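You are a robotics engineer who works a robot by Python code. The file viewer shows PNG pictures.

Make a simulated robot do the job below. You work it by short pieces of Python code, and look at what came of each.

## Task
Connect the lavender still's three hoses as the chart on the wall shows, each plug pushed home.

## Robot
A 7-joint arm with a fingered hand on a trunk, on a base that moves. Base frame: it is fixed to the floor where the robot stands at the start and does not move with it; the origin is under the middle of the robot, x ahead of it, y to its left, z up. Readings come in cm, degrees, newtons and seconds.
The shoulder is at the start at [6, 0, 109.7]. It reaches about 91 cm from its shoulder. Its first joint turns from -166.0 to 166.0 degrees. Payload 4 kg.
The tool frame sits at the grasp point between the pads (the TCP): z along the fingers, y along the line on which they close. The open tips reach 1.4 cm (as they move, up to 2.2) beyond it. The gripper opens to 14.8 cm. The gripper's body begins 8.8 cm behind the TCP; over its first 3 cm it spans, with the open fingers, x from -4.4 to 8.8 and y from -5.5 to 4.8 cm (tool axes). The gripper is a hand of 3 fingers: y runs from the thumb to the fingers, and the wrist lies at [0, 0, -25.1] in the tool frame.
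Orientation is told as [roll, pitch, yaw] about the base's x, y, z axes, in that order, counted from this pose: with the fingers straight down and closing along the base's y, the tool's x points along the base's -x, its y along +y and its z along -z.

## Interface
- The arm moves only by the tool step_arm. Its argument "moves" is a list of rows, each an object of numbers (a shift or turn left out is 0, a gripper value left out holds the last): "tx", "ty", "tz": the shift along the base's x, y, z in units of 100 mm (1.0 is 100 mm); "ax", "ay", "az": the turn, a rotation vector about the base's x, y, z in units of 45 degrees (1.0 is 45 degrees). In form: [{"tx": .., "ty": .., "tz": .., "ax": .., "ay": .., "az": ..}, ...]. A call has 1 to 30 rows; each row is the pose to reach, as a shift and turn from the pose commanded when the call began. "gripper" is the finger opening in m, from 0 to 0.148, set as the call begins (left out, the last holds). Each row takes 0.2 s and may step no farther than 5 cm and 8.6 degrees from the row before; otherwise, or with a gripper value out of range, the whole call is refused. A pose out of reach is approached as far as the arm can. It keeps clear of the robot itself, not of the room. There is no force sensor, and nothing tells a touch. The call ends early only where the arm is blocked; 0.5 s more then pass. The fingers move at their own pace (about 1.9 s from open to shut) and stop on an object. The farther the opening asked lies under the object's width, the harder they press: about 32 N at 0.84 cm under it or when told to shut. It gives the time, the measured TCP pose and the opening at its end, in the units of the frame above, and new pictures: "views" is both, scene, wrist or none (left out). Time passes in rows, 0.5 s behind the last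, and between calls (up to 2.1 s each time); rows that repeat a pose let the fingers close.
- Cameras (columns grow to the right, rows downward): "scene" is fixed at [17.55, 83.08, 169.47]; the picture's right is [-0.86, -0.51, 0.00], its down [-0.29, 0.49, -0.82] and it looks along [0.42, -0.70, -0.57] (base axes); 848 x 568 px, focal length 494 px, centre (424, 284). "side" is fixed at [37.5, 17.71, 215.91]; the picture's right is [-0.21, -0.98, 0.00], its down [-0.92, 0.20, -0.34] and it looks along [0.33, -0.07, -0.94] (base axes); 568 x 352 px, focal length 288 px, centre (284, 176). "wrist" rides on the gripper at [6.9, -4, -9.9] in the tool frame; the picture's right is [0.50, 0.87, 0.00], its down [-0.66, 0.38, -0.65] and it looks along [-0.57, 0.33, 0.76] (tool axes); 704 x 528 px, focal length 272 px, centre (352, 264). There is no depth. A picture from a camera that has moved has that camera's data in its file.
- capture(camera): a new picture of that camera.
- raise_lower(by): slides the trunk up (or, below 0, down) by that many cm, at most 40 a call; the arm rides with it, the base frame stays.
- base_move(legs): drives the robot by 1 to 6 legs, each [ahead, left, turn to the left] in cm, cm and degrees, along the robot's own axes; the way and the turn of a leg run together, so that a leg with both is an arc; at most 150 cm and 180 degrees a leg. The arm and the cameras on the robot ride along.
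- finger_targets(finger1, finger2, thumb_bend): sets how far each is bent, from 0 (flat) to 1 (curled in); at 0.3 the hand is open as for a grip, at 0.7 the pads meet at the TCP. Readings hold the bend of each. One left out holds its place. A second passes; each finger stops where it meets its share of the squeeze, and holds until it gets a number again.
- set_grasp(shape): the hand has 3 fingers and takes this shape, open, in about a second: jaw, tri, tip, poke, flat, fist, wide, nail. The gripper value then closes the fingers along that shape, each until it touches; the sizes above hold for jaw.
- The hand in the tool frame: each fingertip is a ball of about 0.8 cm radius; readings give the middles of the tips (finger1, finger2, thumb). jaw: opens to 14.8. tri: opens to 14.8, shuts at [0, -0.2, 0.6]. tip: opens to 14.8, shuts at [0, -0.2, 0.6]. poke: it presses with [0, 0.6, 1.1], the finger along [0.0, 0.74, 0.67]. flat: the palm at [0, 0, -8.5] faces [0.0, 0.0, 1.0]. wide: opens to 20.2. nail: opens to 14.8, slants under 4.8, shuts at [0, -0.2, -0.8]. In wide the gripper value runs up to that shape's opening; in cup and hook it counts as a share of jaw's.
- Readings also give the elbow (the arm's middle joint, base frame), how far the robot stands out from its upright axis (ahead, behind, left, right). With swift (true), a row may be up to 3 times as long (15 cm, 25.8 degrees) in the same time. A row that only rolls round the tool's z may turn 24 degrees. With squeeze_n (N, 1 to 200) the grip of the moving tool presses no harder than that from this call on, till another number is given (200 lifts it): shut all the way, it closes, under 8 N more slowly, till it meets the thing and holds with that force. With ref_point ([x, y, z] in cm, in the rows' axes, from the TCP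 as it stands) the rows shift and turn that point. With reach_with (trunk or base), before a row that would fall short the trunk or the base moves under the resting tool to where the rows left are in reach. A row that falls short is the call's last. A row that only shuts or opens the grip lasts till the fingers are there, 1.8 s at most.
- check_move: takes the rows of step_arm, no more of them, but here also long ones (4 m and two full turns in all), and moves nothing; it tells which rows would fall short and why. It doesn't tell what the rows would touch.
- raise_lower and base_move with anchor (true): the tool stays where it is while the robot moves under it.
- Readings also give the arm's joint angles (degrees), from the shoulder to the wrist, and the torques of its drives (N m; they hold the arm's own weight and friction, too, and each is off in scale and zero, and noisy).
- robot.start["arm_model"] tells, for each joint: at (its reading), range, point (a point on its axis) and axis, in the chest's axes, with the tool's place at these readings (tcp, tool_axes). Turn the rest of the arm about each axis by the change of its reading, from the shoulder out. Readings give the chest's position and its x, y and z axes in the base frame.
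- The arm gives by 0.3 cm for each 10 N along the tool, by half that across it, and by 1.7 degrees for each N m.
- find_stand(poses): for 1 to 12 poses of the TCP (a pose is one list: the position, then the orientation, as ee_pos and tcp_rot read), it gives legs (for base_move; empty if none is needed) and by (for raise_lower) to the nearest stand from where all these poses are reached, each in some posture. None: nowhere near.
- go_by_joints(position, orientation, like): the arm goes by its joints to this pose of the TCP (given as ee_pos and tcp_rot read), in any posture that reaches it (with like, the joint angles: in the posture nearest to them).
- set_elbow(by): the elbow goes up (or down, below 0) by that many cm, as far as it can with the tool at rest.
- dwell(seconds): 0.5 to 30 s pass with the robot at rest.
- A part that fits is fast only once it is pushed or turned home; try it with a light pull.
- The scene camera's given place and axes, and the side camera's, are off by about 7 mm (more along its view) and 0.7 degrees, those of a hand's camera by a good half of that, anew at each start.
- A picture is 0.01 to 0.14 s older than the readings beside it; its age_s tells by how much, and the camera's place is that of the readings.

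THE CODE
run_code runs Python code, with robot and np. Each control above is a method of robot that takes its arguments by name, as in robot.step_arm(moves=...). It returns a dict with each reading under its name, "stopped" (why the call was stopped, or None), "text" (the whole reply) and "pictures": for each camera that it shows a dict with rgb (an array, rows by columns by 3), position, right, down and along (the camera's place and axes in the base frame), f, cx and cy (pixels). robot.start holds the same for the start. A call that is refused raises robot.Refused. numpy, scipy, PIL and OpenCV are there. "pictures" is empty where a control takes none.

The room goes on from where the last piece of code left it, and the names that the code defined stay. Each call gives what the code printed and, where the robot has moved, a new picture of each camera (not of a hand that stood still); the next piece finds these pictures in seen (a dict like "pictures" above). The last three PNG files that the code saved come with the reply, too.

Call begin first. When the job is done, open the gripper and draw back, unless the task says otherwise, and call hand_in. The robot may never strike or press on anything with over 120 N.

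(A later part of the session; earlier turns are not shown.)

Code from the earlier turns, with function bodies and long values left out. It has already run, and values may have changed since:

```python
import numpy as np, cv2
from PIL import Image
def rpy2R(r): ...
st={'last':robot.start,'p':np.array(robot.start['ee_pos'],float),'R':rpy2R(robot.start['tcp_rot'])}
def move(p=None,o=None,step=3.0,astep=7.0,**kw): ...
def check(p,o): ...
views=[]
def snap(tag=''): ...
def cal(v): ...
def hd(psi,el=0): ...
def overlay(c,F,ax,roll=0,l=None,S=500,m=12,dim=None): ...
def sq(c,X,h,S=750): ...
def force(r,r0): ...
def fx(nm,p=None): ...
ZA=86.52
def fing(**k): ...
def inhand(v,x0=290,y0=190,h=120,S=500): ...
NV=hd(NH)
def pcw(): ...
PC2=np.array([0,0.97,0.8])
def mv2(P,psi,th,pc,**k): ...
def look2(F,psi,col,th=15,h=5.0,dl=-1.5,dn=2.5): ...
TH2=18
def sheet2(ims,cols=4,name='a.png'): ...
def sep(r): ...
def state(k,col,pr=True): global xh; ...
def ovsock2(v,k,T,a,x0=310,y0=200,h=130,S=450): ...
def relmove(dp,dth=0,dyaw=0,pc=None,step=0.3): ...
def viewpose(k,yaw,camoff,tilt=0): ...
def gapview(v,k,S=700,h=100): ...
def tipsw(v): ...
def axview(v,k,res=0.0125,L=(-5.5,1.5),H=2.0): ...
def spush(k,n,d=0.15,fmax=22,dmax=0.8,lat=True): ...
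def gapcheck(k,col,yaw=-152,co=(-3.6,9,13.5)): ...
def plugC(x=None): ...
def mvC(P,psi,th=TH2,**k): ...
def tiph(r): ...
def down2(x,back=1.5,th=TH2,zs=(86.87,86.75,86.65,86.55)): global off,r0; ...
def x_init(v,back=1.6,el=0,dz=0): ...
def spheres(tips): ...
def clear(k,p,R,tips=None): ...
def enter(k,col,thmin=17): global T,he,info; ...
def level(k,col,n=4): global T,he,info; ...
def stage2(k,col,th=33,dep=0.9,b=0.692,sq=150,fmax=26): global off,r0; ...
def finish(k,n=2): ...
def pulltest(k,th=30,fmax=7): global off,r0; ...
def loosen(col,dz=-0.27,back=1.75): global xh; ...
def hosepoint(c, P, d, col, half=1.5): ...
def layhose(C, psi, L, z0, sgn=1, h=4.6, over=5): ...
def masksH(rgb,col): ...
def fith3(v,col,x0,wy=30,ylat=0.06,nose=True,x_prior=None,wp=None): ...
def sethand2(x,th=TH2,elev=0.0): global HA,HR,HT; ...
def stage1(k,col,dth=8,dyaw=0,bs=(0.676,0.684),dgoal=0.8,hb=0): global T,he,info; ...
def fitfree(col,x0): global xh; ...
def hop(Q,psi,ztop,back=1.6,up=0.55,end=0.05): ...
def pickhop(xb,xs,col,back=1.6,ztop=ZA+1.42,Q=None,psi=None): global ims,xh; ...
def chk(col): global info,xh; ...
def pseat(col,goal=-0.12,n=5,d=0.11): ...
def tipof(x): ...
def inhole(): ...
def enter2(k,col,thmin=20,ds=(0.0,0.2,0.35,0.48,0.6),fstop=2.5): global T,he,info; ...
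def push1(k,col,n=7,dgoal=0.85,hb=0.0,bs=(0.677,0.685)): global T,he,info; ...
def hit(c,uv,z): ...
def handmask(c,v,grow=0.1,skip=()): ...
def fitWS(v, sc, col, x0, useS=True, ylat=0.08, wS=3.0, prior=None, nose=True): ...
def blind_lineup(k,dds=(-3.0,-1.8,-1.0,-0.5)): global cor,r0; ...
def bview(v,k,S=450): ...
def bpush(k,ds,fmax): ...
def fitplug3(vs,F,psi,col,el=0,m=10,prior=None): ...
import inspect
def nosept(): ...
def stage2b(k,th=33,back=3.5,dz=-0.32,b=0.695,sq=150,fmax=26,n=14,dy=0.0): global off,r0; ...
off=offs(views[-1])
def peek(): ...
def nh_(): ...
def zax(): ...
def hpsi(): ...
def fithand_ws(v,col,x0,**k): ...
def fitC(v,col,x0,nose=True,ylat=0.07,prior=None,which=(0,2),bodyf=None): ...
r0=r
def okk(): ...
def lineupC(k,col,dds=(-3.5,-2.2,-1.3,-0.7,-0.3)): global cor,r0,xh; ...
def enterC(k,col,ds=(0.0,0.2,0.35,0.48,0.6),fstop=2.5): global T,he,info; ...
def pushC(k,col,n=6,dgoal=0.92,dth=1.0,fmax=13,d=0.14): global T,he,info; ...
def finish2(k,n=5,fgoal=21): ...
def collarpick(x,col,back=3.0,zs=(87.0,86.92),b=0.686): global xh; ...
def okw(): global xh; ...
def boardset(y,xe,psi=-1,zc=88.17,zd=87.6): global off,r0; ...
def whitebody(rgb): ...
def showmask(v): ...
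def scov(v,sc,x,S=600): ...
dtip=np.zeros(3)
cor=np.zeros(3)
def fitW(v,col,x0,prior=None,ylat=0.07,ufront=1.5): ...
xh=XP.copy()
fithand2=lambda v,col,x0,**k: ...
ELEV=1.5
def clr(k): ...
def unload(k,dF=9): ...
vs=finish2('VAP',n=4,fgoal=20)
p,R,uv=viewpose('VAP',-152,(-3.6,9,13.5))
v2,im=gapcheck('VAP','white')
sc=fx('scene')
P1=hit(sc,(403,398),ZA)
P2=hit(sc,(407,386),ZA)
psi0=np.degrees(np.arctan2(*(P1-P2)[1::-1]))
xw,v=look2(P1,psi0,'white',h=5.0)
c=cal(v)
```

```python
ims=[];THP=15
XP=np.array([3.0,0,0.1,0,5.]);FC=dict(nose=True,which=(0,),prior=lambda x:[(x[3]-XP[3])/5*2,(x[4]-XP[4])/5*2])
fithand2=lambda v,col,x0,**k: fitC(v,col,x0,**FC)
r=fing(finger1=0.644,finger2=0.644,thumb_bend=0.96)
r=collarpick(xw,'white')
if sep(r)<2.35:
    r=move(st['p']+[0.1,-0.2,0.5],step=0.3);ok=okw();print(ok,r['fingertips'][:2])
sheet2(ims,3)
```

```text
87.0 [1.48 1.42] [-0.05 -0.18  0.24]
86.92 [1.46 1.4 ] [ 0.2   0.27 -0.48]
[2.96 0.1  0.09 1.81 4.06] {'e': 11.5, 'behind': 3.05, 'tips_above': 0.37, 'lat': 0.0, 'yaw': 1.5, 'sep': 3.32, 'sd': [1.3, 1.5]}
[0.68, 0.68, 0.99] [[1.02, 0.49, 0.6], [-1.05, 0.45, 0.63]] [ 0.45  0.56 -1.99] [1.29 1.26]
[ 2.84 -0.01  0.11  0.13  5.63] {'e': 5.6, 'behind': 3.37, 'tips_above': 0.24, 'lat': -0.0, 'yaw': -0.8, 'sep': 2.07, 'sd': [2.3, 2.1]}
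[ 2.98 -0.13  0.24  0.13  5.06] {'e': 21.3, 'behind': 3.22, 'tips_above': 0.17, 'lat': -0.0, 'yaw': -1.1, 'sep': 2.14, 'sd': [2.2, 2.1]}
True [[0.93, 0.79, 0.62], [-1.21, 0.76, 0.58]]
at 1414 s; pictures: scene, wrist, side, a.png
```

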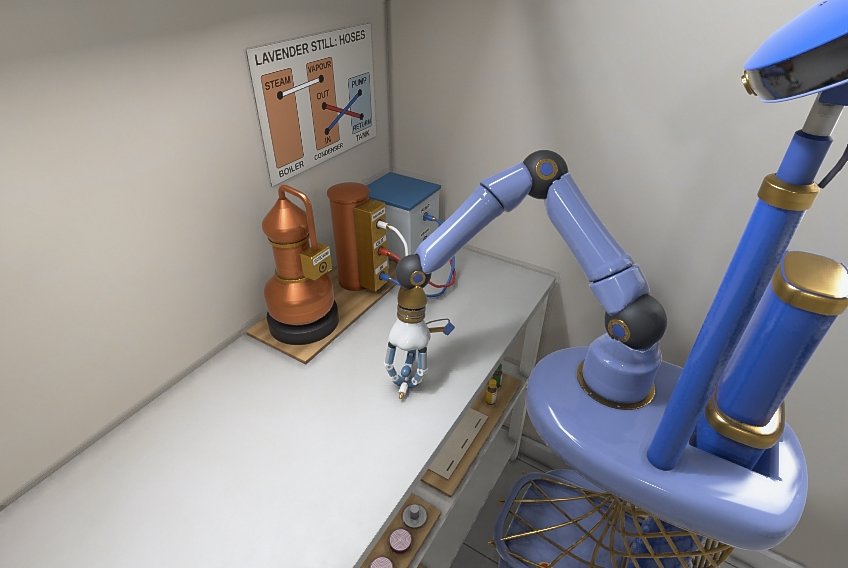

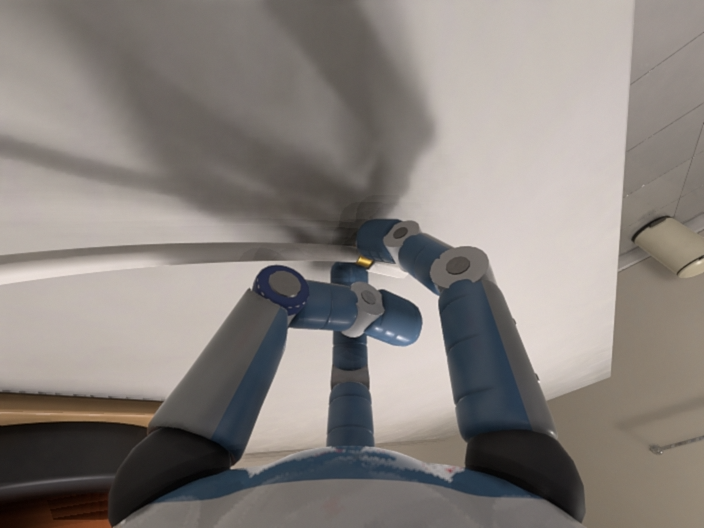

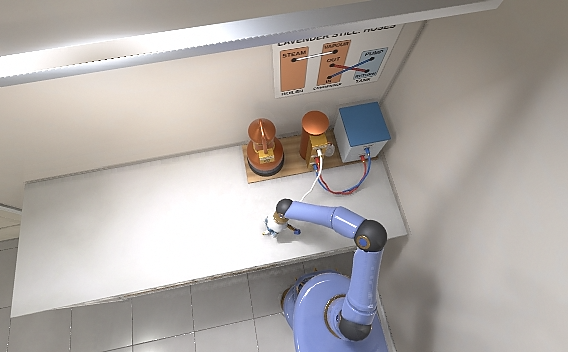

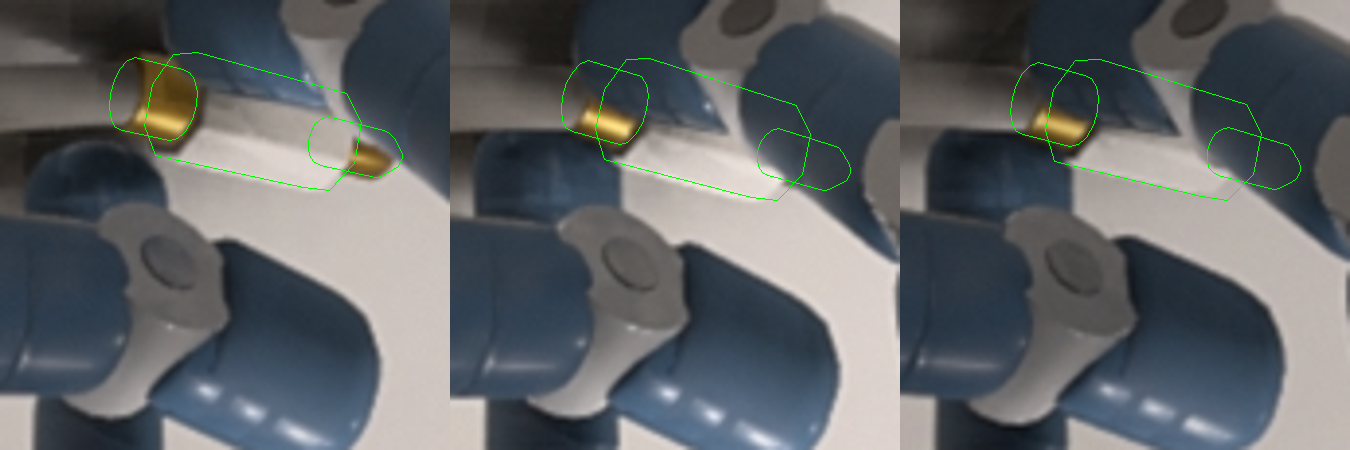

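```python
ims=[]
r=move(st['p']+[0.5,-0.5,1.6],step=0.5);ok=okw()
for P,psi_ in (((63,18,89.2),80),((69,16,89.2),42),((74.5,12,89.2),12),((77.5,5,89.2),-1)):
    if ok: r=mv2(P,psi_,THP,PC2,step=1.0,astep=4);ok=okw();print(r['fingertips'][:2]);ims.append(sq(fx('scene'),np.array([70,6,95.]),90,450))
print(ok)
sheet2(ims[1:],4)
```

```text
[ 3.   -0.13  0.24  0.17  5.08] {'e': 20.4, 'behind': 3.24, 'tips_above': 0.17, 'lat': -0.0, 'yaw': -1.1, 'sep': 2.14, 'sd': [2.2, 2.1]}
[ 3.02 -0.15  0.17 -0.07  4.81] {'e': 17.4, 'behind': 3.26, 'tips_above': 0.23, 'lat': -0.0, 'yaw': -1.1, 'sep': 2.14, 'sd': [2.3, 2.0]}
[[0.93, 0.79, 0.62], [-1.21, 0.76, 0.58]]
[ 3.02 -0.15  0.15 -0.08  4.82] {'e': 24.7, 'behind': 3.26, 'tips_above': 0.25, 'lat': -0.0, 'yaw': -1.1, 'sep': 2.14, 'sd': [2.2, 2.1]}
[[0.93, 0.79, 0.62], [-1.21, 0.76, 0.58]]
[ 3.05 -0.16  0.07 -0.18  3.97] {'e': 31.7, 'behind': 3.28, 'tips_above': 0.28, 'lat': -0.01, 'yaw': -1.1, 'sep': 2.14, 'sd': [2.3, 2.1]}
[[0.93, 0.79, 0.62], [-1.21, 0.76, 0.58]]
[ 3.07 -0.18  0.05 -0.52  3.71] {'e': 47.8, 'behind': 3.3, 'tips_above': 0.29, 'lat': -0.01, 'yaw': -1.1, 'sep': 2.14, 'sd': [2.3, 2.1]}
[[0.93, 0.79, 0.62], [-1.21, 0.76, 0.58]]
True
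at 1424 s; pictures: scene, wrist, side, a.png
```

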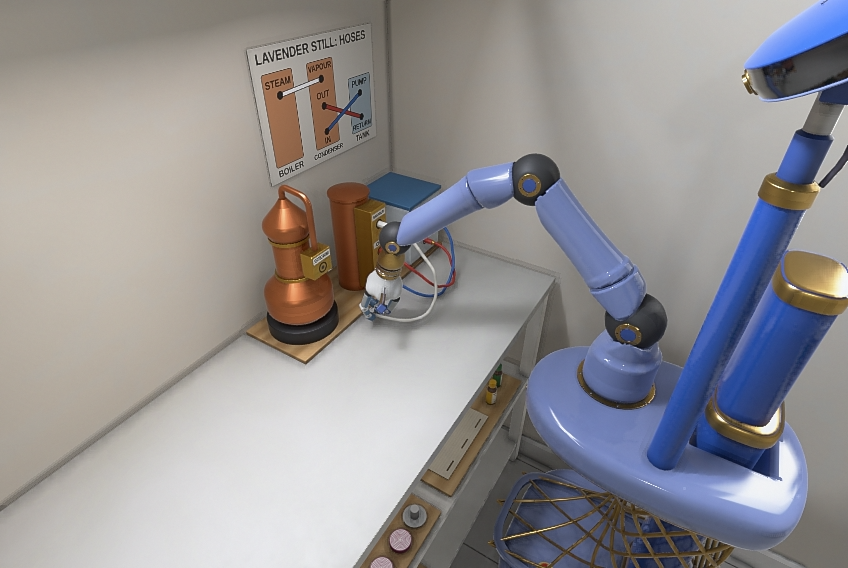

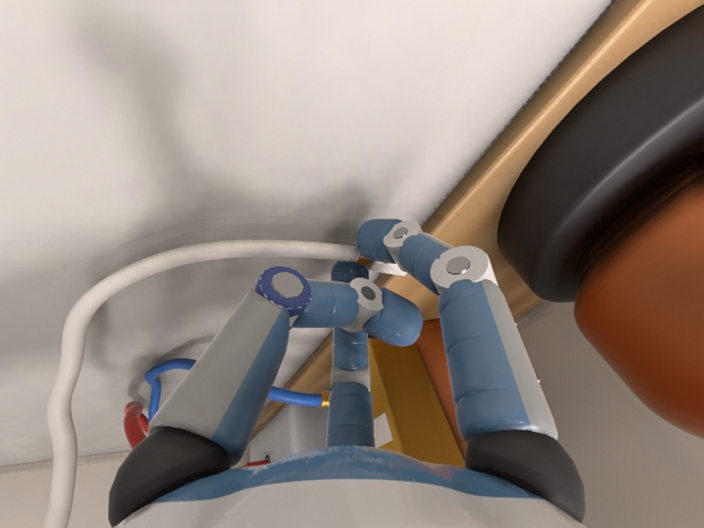

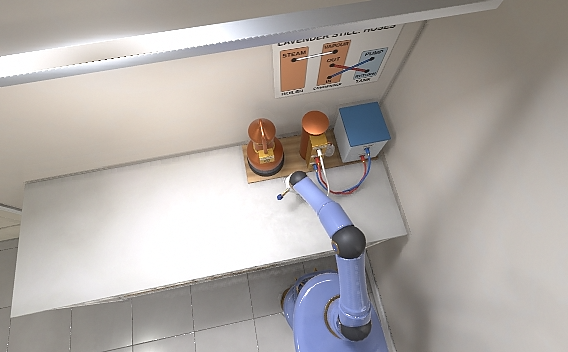

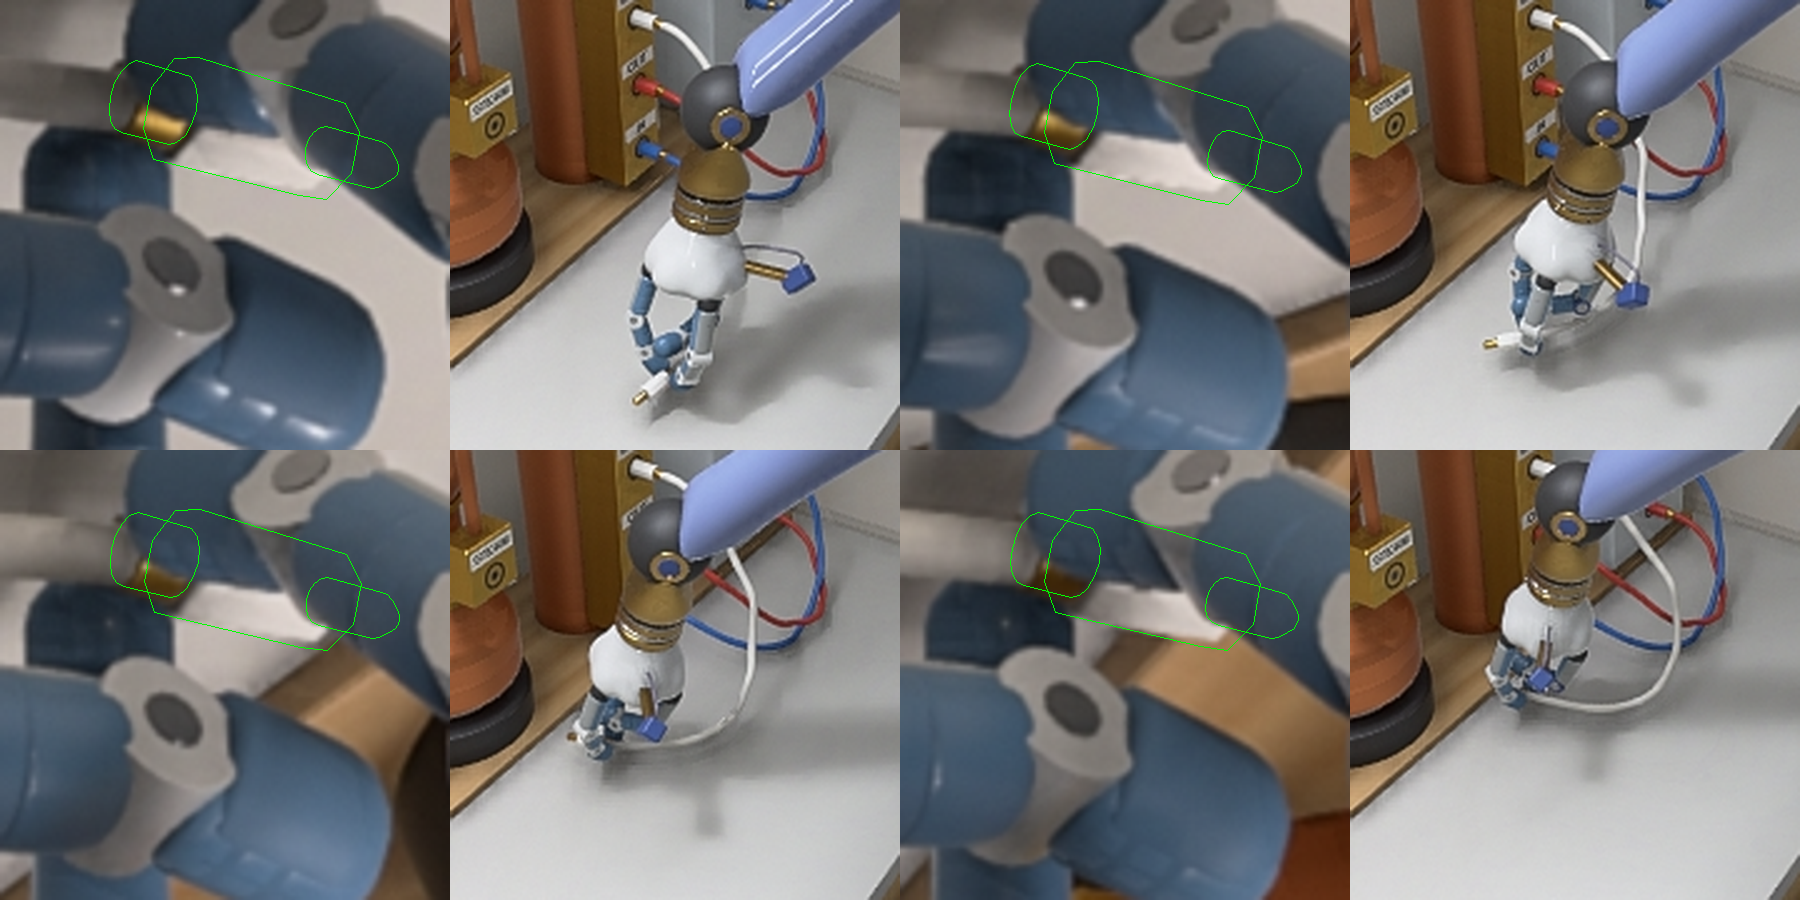

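```python
ims=[];FC['nose']=False;xh[0]=3.0
xb_=boardset(3.8,82.5,zd=87.62)
XP=np.array([3.0,0,0.8,0,6.]);HW=8
fithand2=lambda v,col,x0,**k: fitW(v,col,x0,prior=lambda x:[(x[3]-XP[3])/HW*2])
okw()
sheet2(ims+[inhand(views[-1],320,210,130,450),sq(fx('scene'),np.array([83,3.8,88.]),18,450)],3)
```

```text
88.4 [2.84 2.92] [ 0.55 -0.06 -0.75]
88.17 [2.6  2.68] [ 1.76 -0.26 -1.47]
[ 3.03 -0.16  0.09 -0.33  4.14] {'e': 42.4, 'behind': 3.26, 'tips_above': 0.3, 'lat': -0.0, 'yaw': -0.7, 'sep': 2.14, 'sd': [2.3, 2.1]}
[[1.29, 0.83, 0.57], [-1.42, 0.75, 0.62]] [ 0.92  0.07 -1.09]
[ 3.02 -0.19  0.06 -2.17  6.62] {'e': 34.0, 'behind': 3.23, 'tips_above': 0.46, 'lat': -0.0, 'yaw': -1.3, 'sep': 2.71, 'sd': [2.2, 2.0]}
87.92 [2.42 2.36] [ 0.13 -0.38 -0.48] [[1.29, 0.83, 0.57], [-1.39, 0.79, 0.62]]
87.74000000000001 [2.31 2.28] [ 1.21  0.01 -1.66] [[1.29, 0.83, 0.57], [-1.26, 0.73, 0.58]]
87.62 [2.04 2.07] [ 3.55 -0.08 -3.11] [[1.36, 0.71, 0.6], [-1.26, 0.73, 0.58]]
[  2.57   0.22   0.08   3.64 -14.49] {'e': 147.2, 'behind': 2.8, 'tips_above': -0.66, 'lat': -0.0, 'yaw': 0.3, 'sep': 2.62, 'sd': [1.1, 0.8], 'fb': (102, 155)}
at 1431 s; pictures: scene, wrist, side, a.png
```

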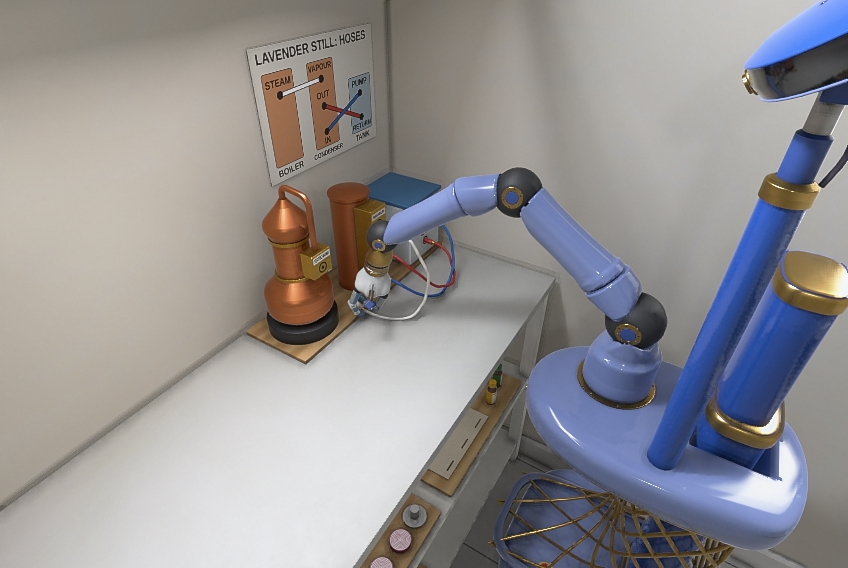

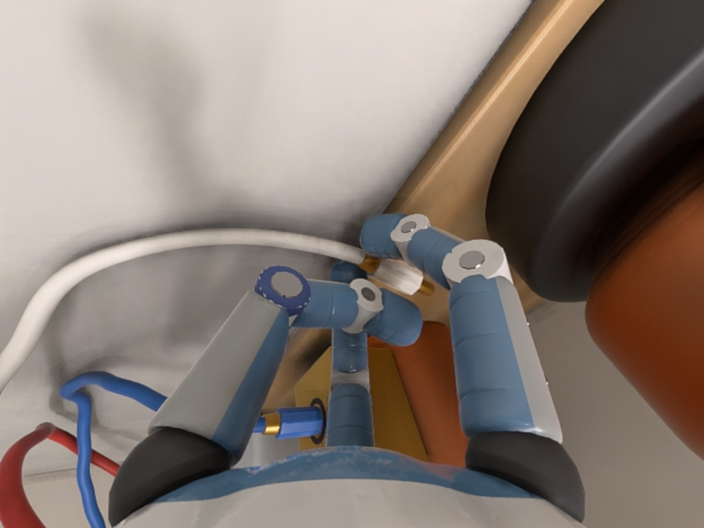

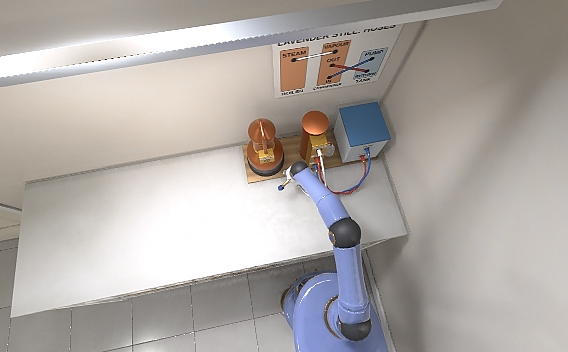

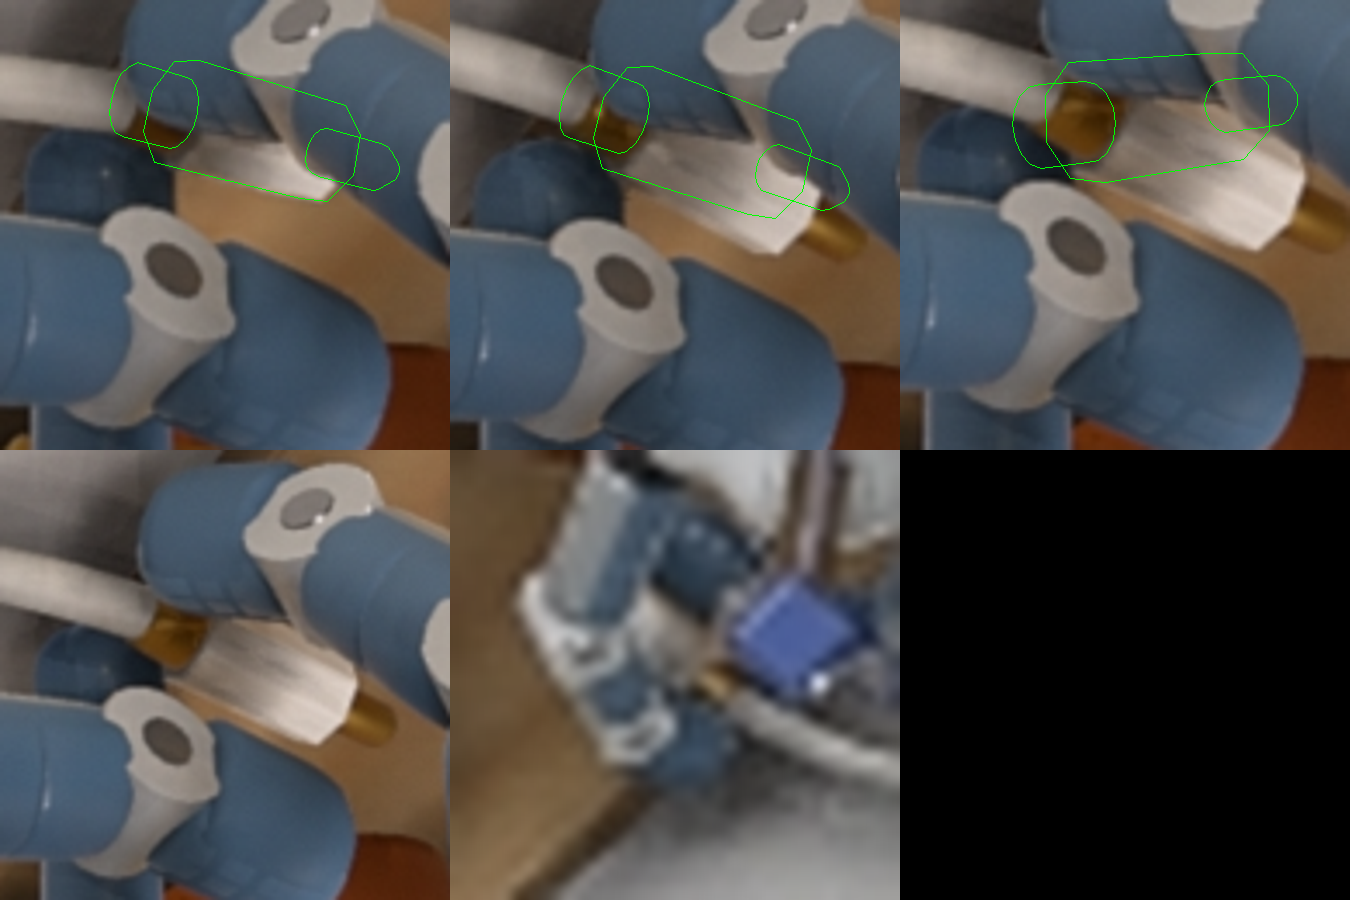

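```python
v=views[-1];ims=[]
for x0 in ([2.9,0.1,1.5,0,20.],[2.95,-0.2,1.2,-4,13.]):
    x,inf,c=fitW(v,'white',np.array(x0),prior=lambda x:[(x[3]-XP[3])/15*2]);print(x,inf);ims.append(overlay(c,x[:3],hd(x[3],x[4]),S=600))
sheet2(ims,2)
```

```text
[ 2.82 -0.1   1.38 -2.26 15.66] {'e': 73.7, 'behind': 3.35, 'tips_above': -0.35, 'lat': -0.02, 'yaw': 0.3, 'sep': 2.62, 'sd': [0.6, 0.9], 'fb': (148, 62)}
[ 2.8  -0.08  1.39 -2.09 15.65] {'e': 72.6, 'behind': 3.33, 'tips_above': -0.37, 'lat': -0.02, 'yaw': 0.3, 'sep': 2.62, 'sd': [0.7, 0.9], 'fb': (148, 61)}
at 1431 s; pictures: a.png
```

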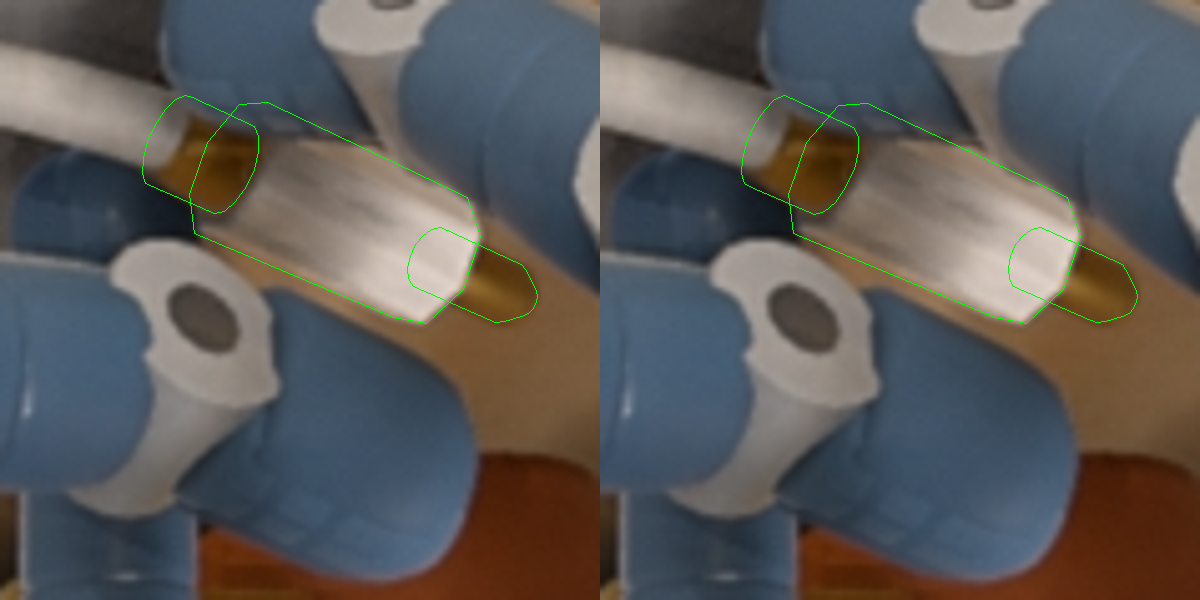

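```python
ims=[];xh=x.copy()
r=mv2((xb_-0.03,3.8,87.68),-2.5,23,PC2,step=0.3,astep=2.5);print(force(r,r0),r['fingertips'][:2]);XP=np.array([2.95,0,0.95,0,9.]);okw()
r=fing(finger1=0.686,finger2=0.686);print(r['bend'],r['fingertips'][:2],force(r,r0),tiph(r));XP=xh+[0,0,0.1,0,2];XP[3]=0;okw()
r=move(st['p']+[-0.15,0,0.6],step=0.3);r=robot.dwell(seconds=1.5);st['last']=r;print(r['fingertips'][:2]);XP=xh.copy();XP[3]=0;ok=okw()
sheet2(ims,3)
```

```text
[ 5.97 -1.12 -2.93] [[1.32, 0.82, 0.55], [-1.31, 0.75, 0.54]]
[ 3.02 -0.03  0.94 -0.36  9.31] {'e': 63.0, 'behind': 3.36, 'tips_above': -0.21, 'lat': -0.01, 'yaw': -1.5, 'sep': 2.63, 'sd': [0.8, 0.9], 'fb': (170, 54)}
[0.66, 0.7, 0.98] [[1.46, 0.7, 0.67], [-0.72, 0.66, 0.4]] [ 5.84  0.28 -4.07] [1.93 2.16]
[ 3.23  0.29  0.78 -1.21  8.13] {'e': 22.8, 'behind': 3.64, 'tips_above': -0.1, 'lat': -0.0, 'yaw': -3.2, 'sep': 2.2, 'sd': [0.8, 1.0], 'fb': (181, 60)}
[[1.53, 0.75, 0.67], [-0.68, 0.8, 0.47]]
[ 3.26  0.29  0.88 -2.07  8.52] {'e': 33.3, 'behind': 3.59, 'tips_above': -0.19, 'lat': -0.0, 'yaw': -0.4, 'sep': 2.22, 'sd': [0.9, 1.0], 'fb': (182, 50)}
at 1437 s; pictures: scene, wrist, side, a.png
```

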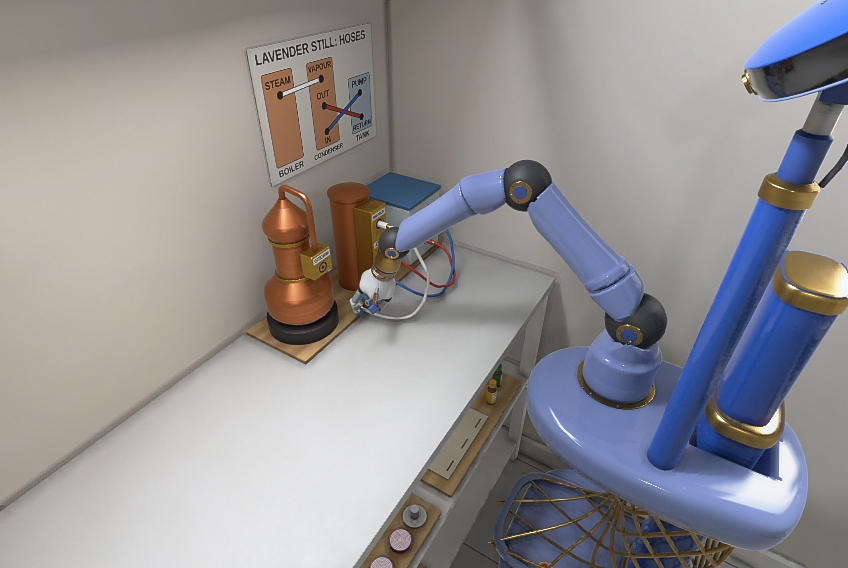

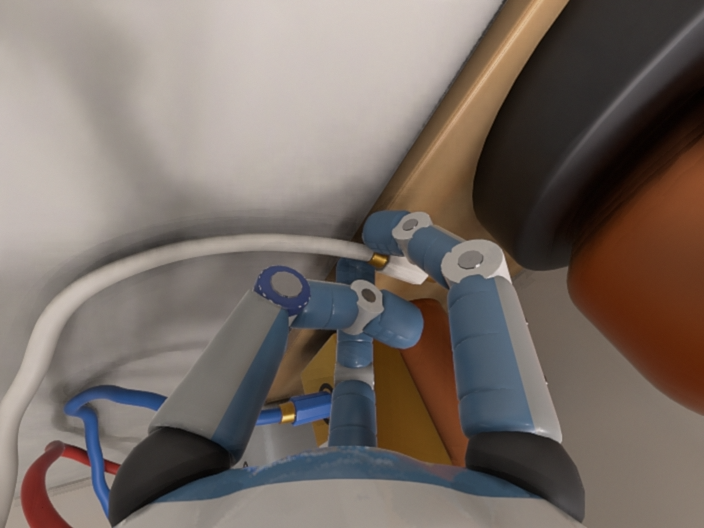

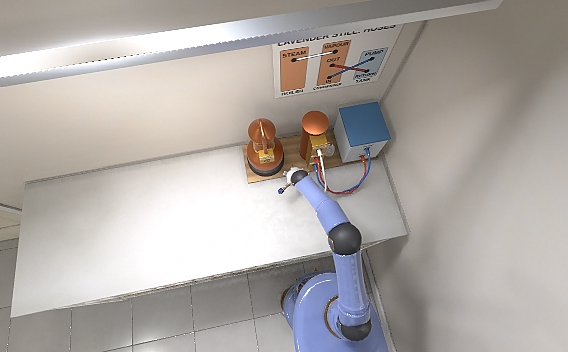

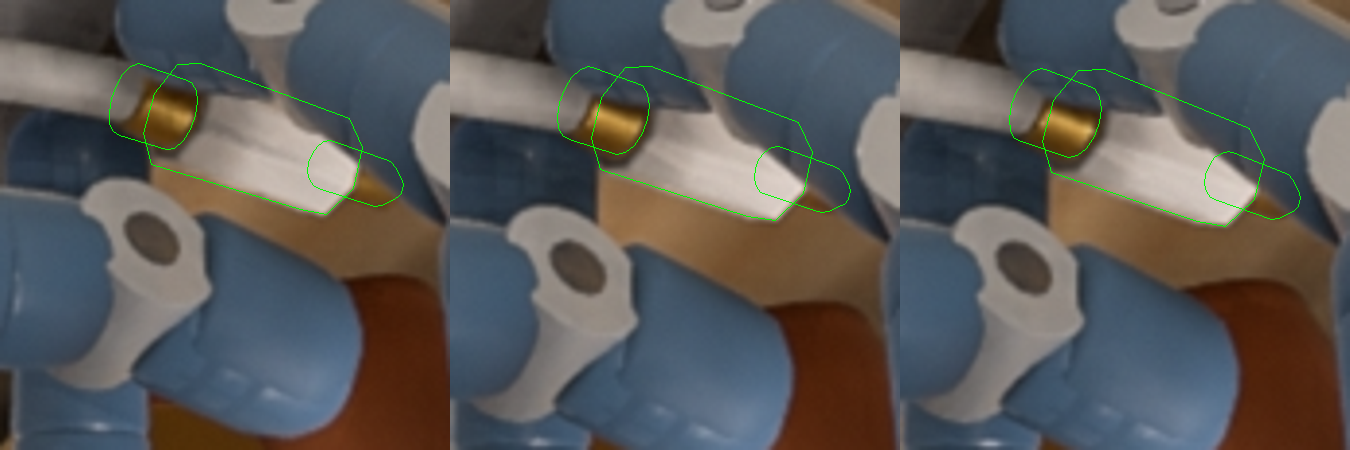

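```python
ims=[]
r=mv2((xb_-0.27,3.65,88.0),-2.5,23,PC2,step=0.3);r0=r
r=mv2((xb_-0.27,3.65,87.68),-2.5,23,PC2,step=0.3);print(force(r,r0));okw()
r=fing(finger1=0.666,finger2=0.666);print(r['bend'],r['fingertips'][:2],force(r,r0),tiph(r));XP=np.array([3.0,0,0.95,0,9.]);okw()
sheet2(ims+[inhand(views[-1],320,210,130,450)],3)
```

```text
[ 0.2  -0.07 -0.36]
[ 3.25  0.3   0.88 -1.97  8.26] {'e': 33.6, 'behind': 3.58, 'tips_above': -0.21, 'lat': -0.0, 'yaw': -0.4, 'sep': 2.22, 'sd': [0.8, 0.9], 'fb': (191, 65)}
[0.66, 0.67, 0.97] [[1.37, 0.75, 0.61], [-1.01, 0.83, 0.48]] [ 0.5   0.05 -1.23] [2.06 2.21]
[ 3.24  0.27  1.1   1.43 15.69] {'e': 52.6, 'behind': 3.61, 'tips_above': 0.06, 'lat': -0.0, 'yaw': 0.9, 'sep': 2.38, 'sd': [0.9, 1.1], 'fb': (165, 55)}
at 1440 s; pictures: scene, wrist, side, a.png
```

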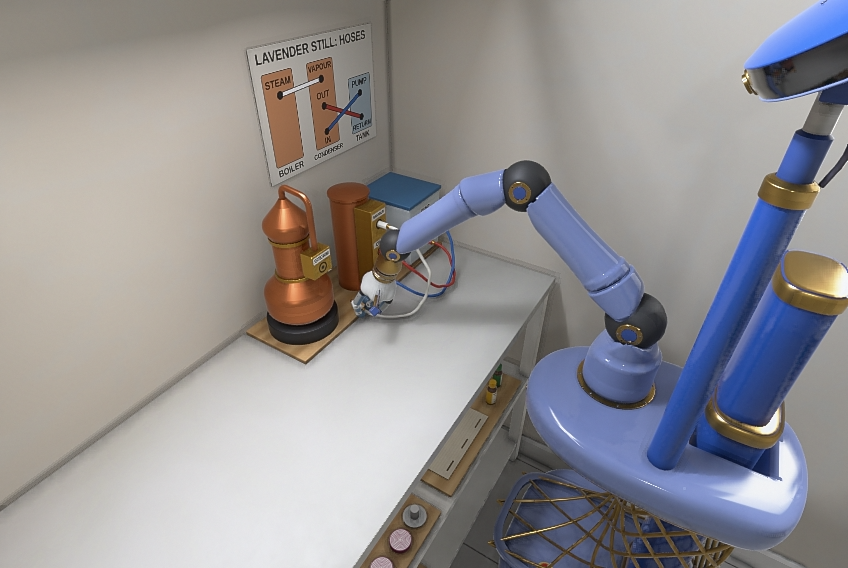

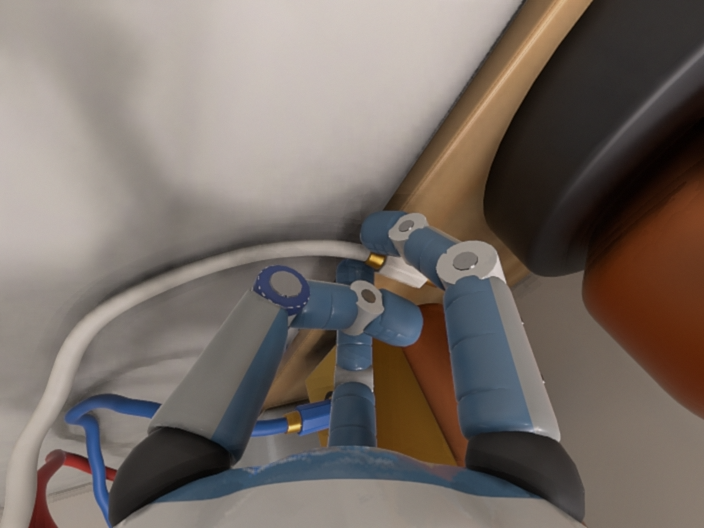

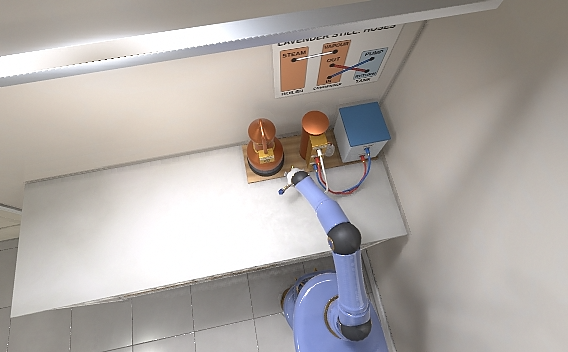

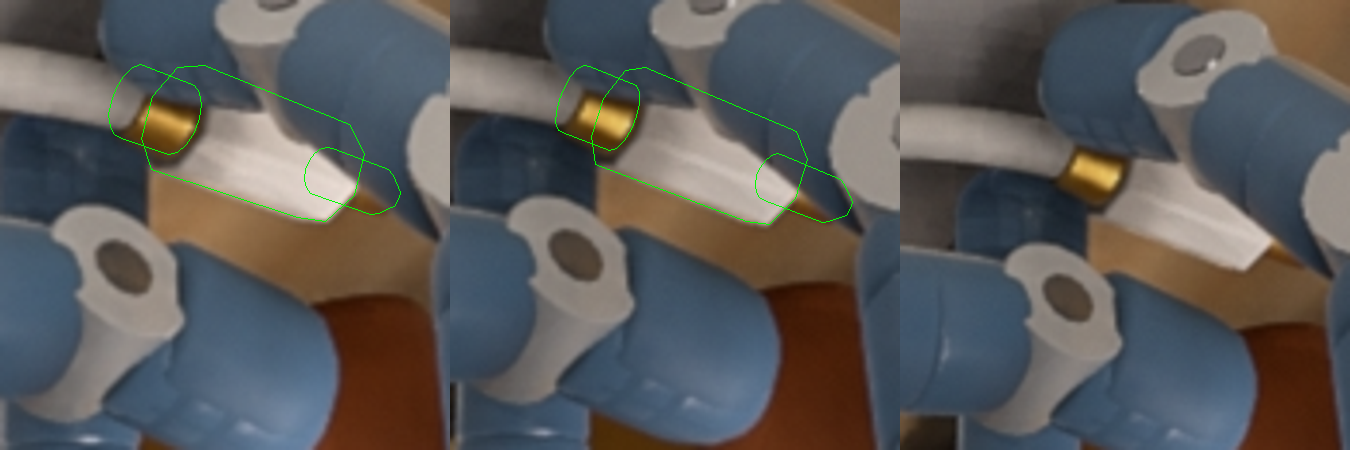

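```python
ims=[]
r=fing(finger1=0.686,finger2=0.686);print(r['bend'],r['fingertips'][:2]);XP=xh.copy();XP[3]=0
r=mv2((xb_-0.27,3.65,87.8),-2.5,23,PC2,step=0.3)
r=mv2((xb_-0.75,3.65,87.8),-2.5,23,PC2,step=0.3);r0=r;okw()
r=fing(finger1=0.66,finger2=0.66);print(r['bend'],r['fingertips'][:2],force(r,r0),tiph(r));XP=np.array([3.1,0,0.8,0,9.]);okw()
sheet2(ims+[inhand(views[-1],320,210,130,450)],3)
```

```text
[0.68, 0.67, 0.98] [[0.84, 0.56, 0.68], [-1.36, 0.31, 0.78]]
[ 5.78  0.23  1.05  6.62 46.85] {'e': 82.4, 'behind': 5.15, 'tips_above': 2.61, 'lat': 0.05, 'yaw': -5.8, 'sep': 2.29, 'sd': [3.8, 33.7], 'fb': (167, 179)}
[0.66, 0.66, 0.96] [[1.29, 0.8, 0.65], [-1.28, 0.7, 0.53]] [ 0.13  0.16 -0.25] [2.2  2.27]
[ 3.21 -0.33  0.66 -5.44 12.95] {'e': 31.6, 'behind': 3.53, 'tips_above': 0.26, 'lat': -0.01, 'yaw': -2.9, 'sep': 2.57, 'sd': [0.8, 1.0], 'fb': (170, 54)}
at 1443 s; pictures: scene, wrist, side, a.png
```

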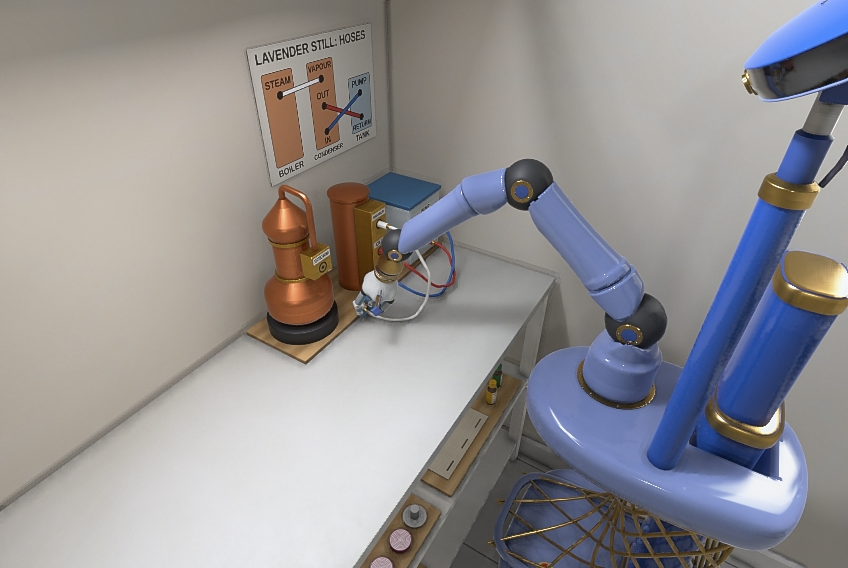

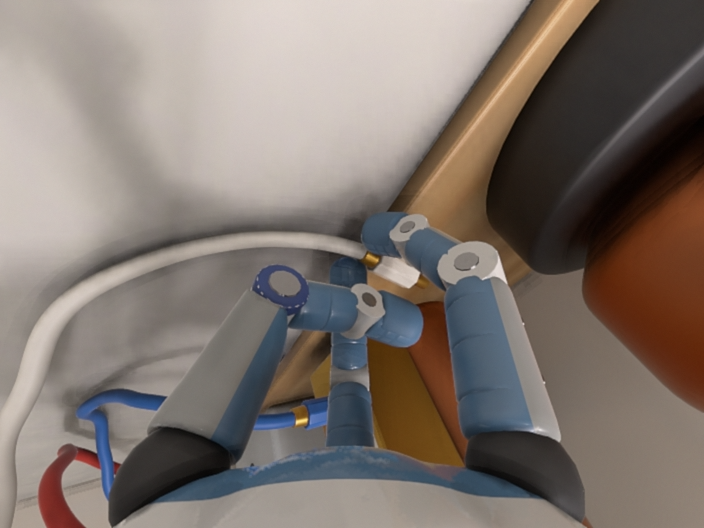

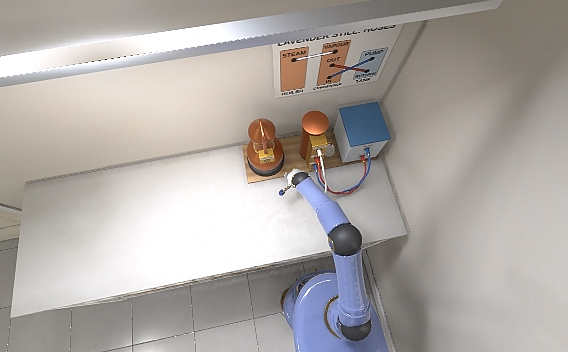

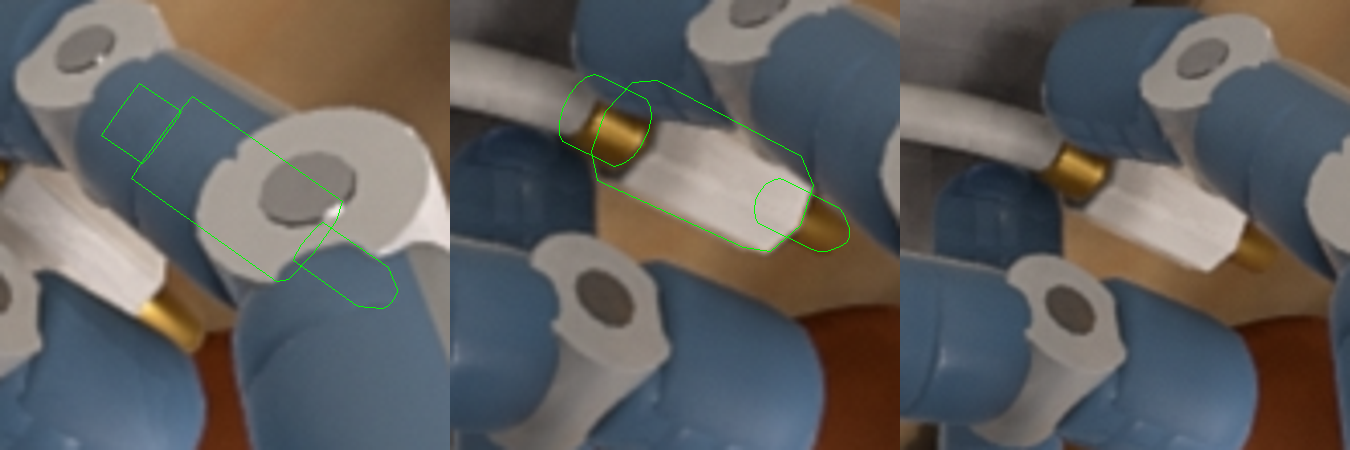

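```python
import inspect
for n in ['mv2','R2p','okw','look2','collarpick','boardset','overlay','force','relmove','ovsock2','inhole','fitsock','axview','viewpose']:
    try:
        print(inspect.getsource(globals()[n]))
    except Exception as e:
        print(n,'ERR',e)
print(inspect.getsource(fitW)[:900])
print(TH2,dtip,ELEV,cor,off,fithand2)
v=snap(); Image.fromarray(v['rgb']).save('/tmp/w.png')
Image.fromarray(inhand(v,270,170,180,900)).save('/tmp/ih.png')
```

```text
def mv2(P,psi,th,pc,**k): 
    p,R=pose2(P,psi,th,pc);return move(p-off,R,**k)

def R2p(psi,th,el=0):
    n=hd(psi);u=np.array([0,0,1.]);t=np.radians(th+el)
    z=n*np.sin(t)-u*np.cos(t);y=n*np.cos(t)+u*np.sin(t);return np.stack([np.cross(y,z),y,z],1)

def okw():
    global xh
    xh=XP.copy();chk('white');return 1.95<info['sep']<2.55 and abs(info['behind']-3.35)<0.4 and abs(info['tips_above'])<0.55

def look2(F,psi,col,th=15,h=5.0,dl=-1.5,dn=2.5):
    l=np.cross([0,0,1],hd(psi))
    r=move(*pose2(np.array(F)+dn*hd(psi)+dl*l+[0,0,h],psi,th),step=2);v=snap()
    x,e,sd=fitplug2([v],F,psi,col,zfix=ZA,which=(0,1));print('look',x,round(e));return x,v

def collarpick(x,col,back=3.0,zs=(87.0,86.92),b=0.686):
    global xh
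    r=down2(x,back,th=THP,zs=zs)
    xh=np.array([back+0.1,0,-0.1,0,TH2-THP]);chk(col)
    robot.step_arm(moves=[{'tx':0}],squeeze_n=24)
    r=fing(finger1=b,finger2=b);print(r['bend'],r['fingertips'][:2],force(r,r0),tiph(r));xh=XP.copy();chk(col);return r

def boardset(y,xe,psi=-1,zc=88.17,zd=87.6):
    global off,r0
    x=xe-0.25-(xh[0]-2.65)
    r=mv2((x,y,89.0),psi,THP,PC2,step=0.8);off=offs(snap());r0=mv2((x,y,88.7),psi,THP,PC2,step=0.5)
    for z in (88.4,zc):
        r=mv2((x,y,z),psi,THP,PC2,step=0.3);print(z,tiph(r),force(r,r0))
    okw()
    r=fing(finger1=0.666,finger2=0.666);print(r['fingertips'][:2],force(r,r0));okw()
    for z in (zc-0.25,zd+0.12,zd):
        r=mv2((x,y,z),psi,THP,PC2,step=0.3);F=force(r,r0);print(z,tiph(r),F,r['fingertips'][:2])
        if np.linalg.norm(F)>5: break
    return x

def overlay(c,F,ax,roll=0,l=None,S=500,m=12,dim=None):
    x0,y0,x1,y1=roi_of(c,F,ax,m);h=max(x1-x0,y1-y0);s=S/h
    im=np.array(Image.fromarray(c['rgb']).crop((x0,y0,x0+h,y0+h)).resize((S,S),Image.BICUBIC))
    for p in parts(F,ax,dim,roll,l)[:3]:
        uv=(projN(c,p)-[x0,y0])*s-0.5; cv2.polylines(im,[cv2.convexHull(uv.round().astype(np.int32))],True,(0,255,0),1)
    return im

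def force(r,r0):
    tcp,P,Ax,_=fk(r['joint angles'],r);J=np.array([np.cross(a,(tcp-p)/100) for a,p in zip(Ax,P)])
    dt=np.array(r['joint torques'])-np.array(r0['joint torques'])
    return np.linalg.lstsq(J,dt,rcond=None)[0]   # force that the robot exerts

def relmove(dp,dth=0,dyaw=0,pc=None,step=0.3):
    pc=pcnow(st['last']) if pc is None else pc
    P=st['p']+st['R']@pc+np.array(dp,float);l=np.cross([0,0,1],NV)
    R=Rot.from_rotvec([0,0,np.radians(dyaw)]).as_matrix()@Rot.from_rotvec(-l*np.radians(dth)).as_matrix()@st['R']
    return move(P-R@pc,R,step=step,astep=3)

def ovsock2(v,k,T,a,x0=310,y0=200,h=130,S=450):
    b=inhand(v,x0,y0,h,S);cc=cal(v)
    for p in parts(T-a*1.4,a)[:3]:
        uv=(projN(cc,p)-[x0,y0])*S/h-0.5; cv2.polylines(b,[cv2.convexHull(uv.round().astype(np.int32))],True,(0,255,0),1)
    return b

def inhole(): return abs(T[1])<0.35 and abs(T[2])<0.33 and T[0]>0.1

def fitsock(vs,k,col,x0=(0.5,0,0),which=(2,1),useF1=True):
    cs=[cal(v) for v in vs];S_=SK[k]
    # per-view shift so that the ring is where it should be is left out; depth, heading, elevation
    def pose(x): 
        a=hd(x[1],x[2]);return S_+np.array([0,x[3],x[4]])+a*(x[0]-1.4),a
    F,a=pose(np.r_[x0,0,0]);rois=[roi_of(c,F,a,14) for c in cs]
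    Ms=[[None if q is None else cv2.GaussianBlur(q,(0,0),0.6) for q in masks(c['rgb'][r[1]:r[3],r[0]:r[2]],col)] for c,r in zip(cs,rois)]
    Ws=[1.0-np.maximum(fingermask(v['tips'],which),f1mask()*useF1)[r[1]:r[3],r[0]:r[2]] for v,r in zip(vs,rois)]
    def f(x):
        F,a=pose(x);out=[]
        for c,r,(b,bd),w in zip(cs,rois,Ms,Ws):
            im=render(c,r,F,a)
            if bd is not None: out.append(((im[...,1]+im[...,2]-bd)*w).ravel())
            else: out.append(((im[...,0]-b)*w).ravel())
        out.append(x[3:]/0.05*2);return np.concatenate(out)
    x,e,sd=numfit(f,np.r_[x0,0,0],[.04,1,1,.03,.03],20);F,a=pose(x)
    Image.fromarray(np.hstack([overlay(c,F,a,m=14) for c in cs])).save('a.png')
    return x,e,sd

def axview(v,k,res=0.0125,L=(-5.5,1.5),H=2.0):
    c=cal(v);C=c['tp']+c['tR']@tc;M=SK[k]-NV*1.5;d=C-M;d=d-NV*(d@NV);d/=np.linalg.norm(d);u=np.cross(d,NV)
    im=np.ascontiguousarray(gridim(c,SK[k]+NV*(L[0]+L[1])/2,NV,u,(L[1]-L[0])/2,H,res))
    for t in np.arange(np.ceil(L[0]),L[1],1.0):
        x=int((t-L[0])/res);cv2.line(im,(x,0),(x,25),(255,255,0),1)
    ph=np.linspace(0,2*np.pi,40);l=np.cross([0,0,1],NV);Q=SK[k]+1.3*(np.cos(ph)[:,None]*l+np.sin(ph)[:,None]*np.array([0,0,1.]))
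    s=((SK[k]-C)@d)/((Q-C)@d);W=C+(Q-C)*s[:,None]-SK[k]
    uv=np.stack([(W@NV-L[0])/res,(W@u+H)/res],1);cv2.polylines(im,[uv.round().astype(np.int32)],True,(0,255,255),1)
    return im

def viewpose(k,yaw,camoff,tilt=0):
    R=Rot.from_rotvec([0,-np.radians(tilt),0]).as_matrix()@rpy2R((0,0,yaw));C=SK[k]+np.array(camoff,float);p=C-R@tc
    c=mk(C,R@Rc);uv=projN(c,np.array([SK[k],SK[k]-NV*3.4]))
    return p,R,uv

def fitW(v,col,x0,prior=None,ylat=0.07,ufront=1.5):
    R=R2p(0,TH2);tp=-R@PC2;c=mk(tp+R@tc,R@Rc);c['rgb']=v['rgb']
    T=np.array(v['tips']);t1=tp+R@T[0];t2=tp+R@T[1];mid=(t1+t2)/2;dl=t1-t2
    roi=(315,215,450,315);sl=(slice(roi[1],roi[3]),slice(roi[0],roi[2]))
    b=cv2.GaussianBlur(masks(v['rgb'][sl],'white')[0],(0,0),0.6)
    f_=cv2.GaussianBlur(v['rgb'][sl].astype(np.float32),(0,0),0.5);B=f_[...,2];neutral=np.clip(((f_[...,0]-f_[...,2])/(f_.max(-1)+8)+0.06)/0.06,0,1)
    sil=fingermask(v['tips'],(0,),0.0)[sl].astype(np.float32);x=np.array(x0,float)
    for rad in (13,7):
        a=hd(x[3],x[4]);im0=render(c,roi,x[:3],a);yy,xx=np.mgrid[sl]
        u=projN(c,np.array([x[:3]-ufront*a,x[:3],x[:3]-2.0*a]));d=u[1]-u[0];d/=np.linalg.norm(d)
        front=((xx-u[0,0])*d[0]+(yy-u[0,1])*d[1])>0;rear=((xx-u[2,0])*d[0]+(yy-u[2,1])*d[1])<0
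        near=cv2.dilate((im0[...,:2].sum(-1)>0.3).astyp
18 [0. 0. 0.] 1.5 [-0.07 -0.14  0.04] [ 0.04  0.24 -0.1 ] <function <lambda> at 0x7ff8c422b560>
at 1443 s; pictures: w.png, ih.png
```

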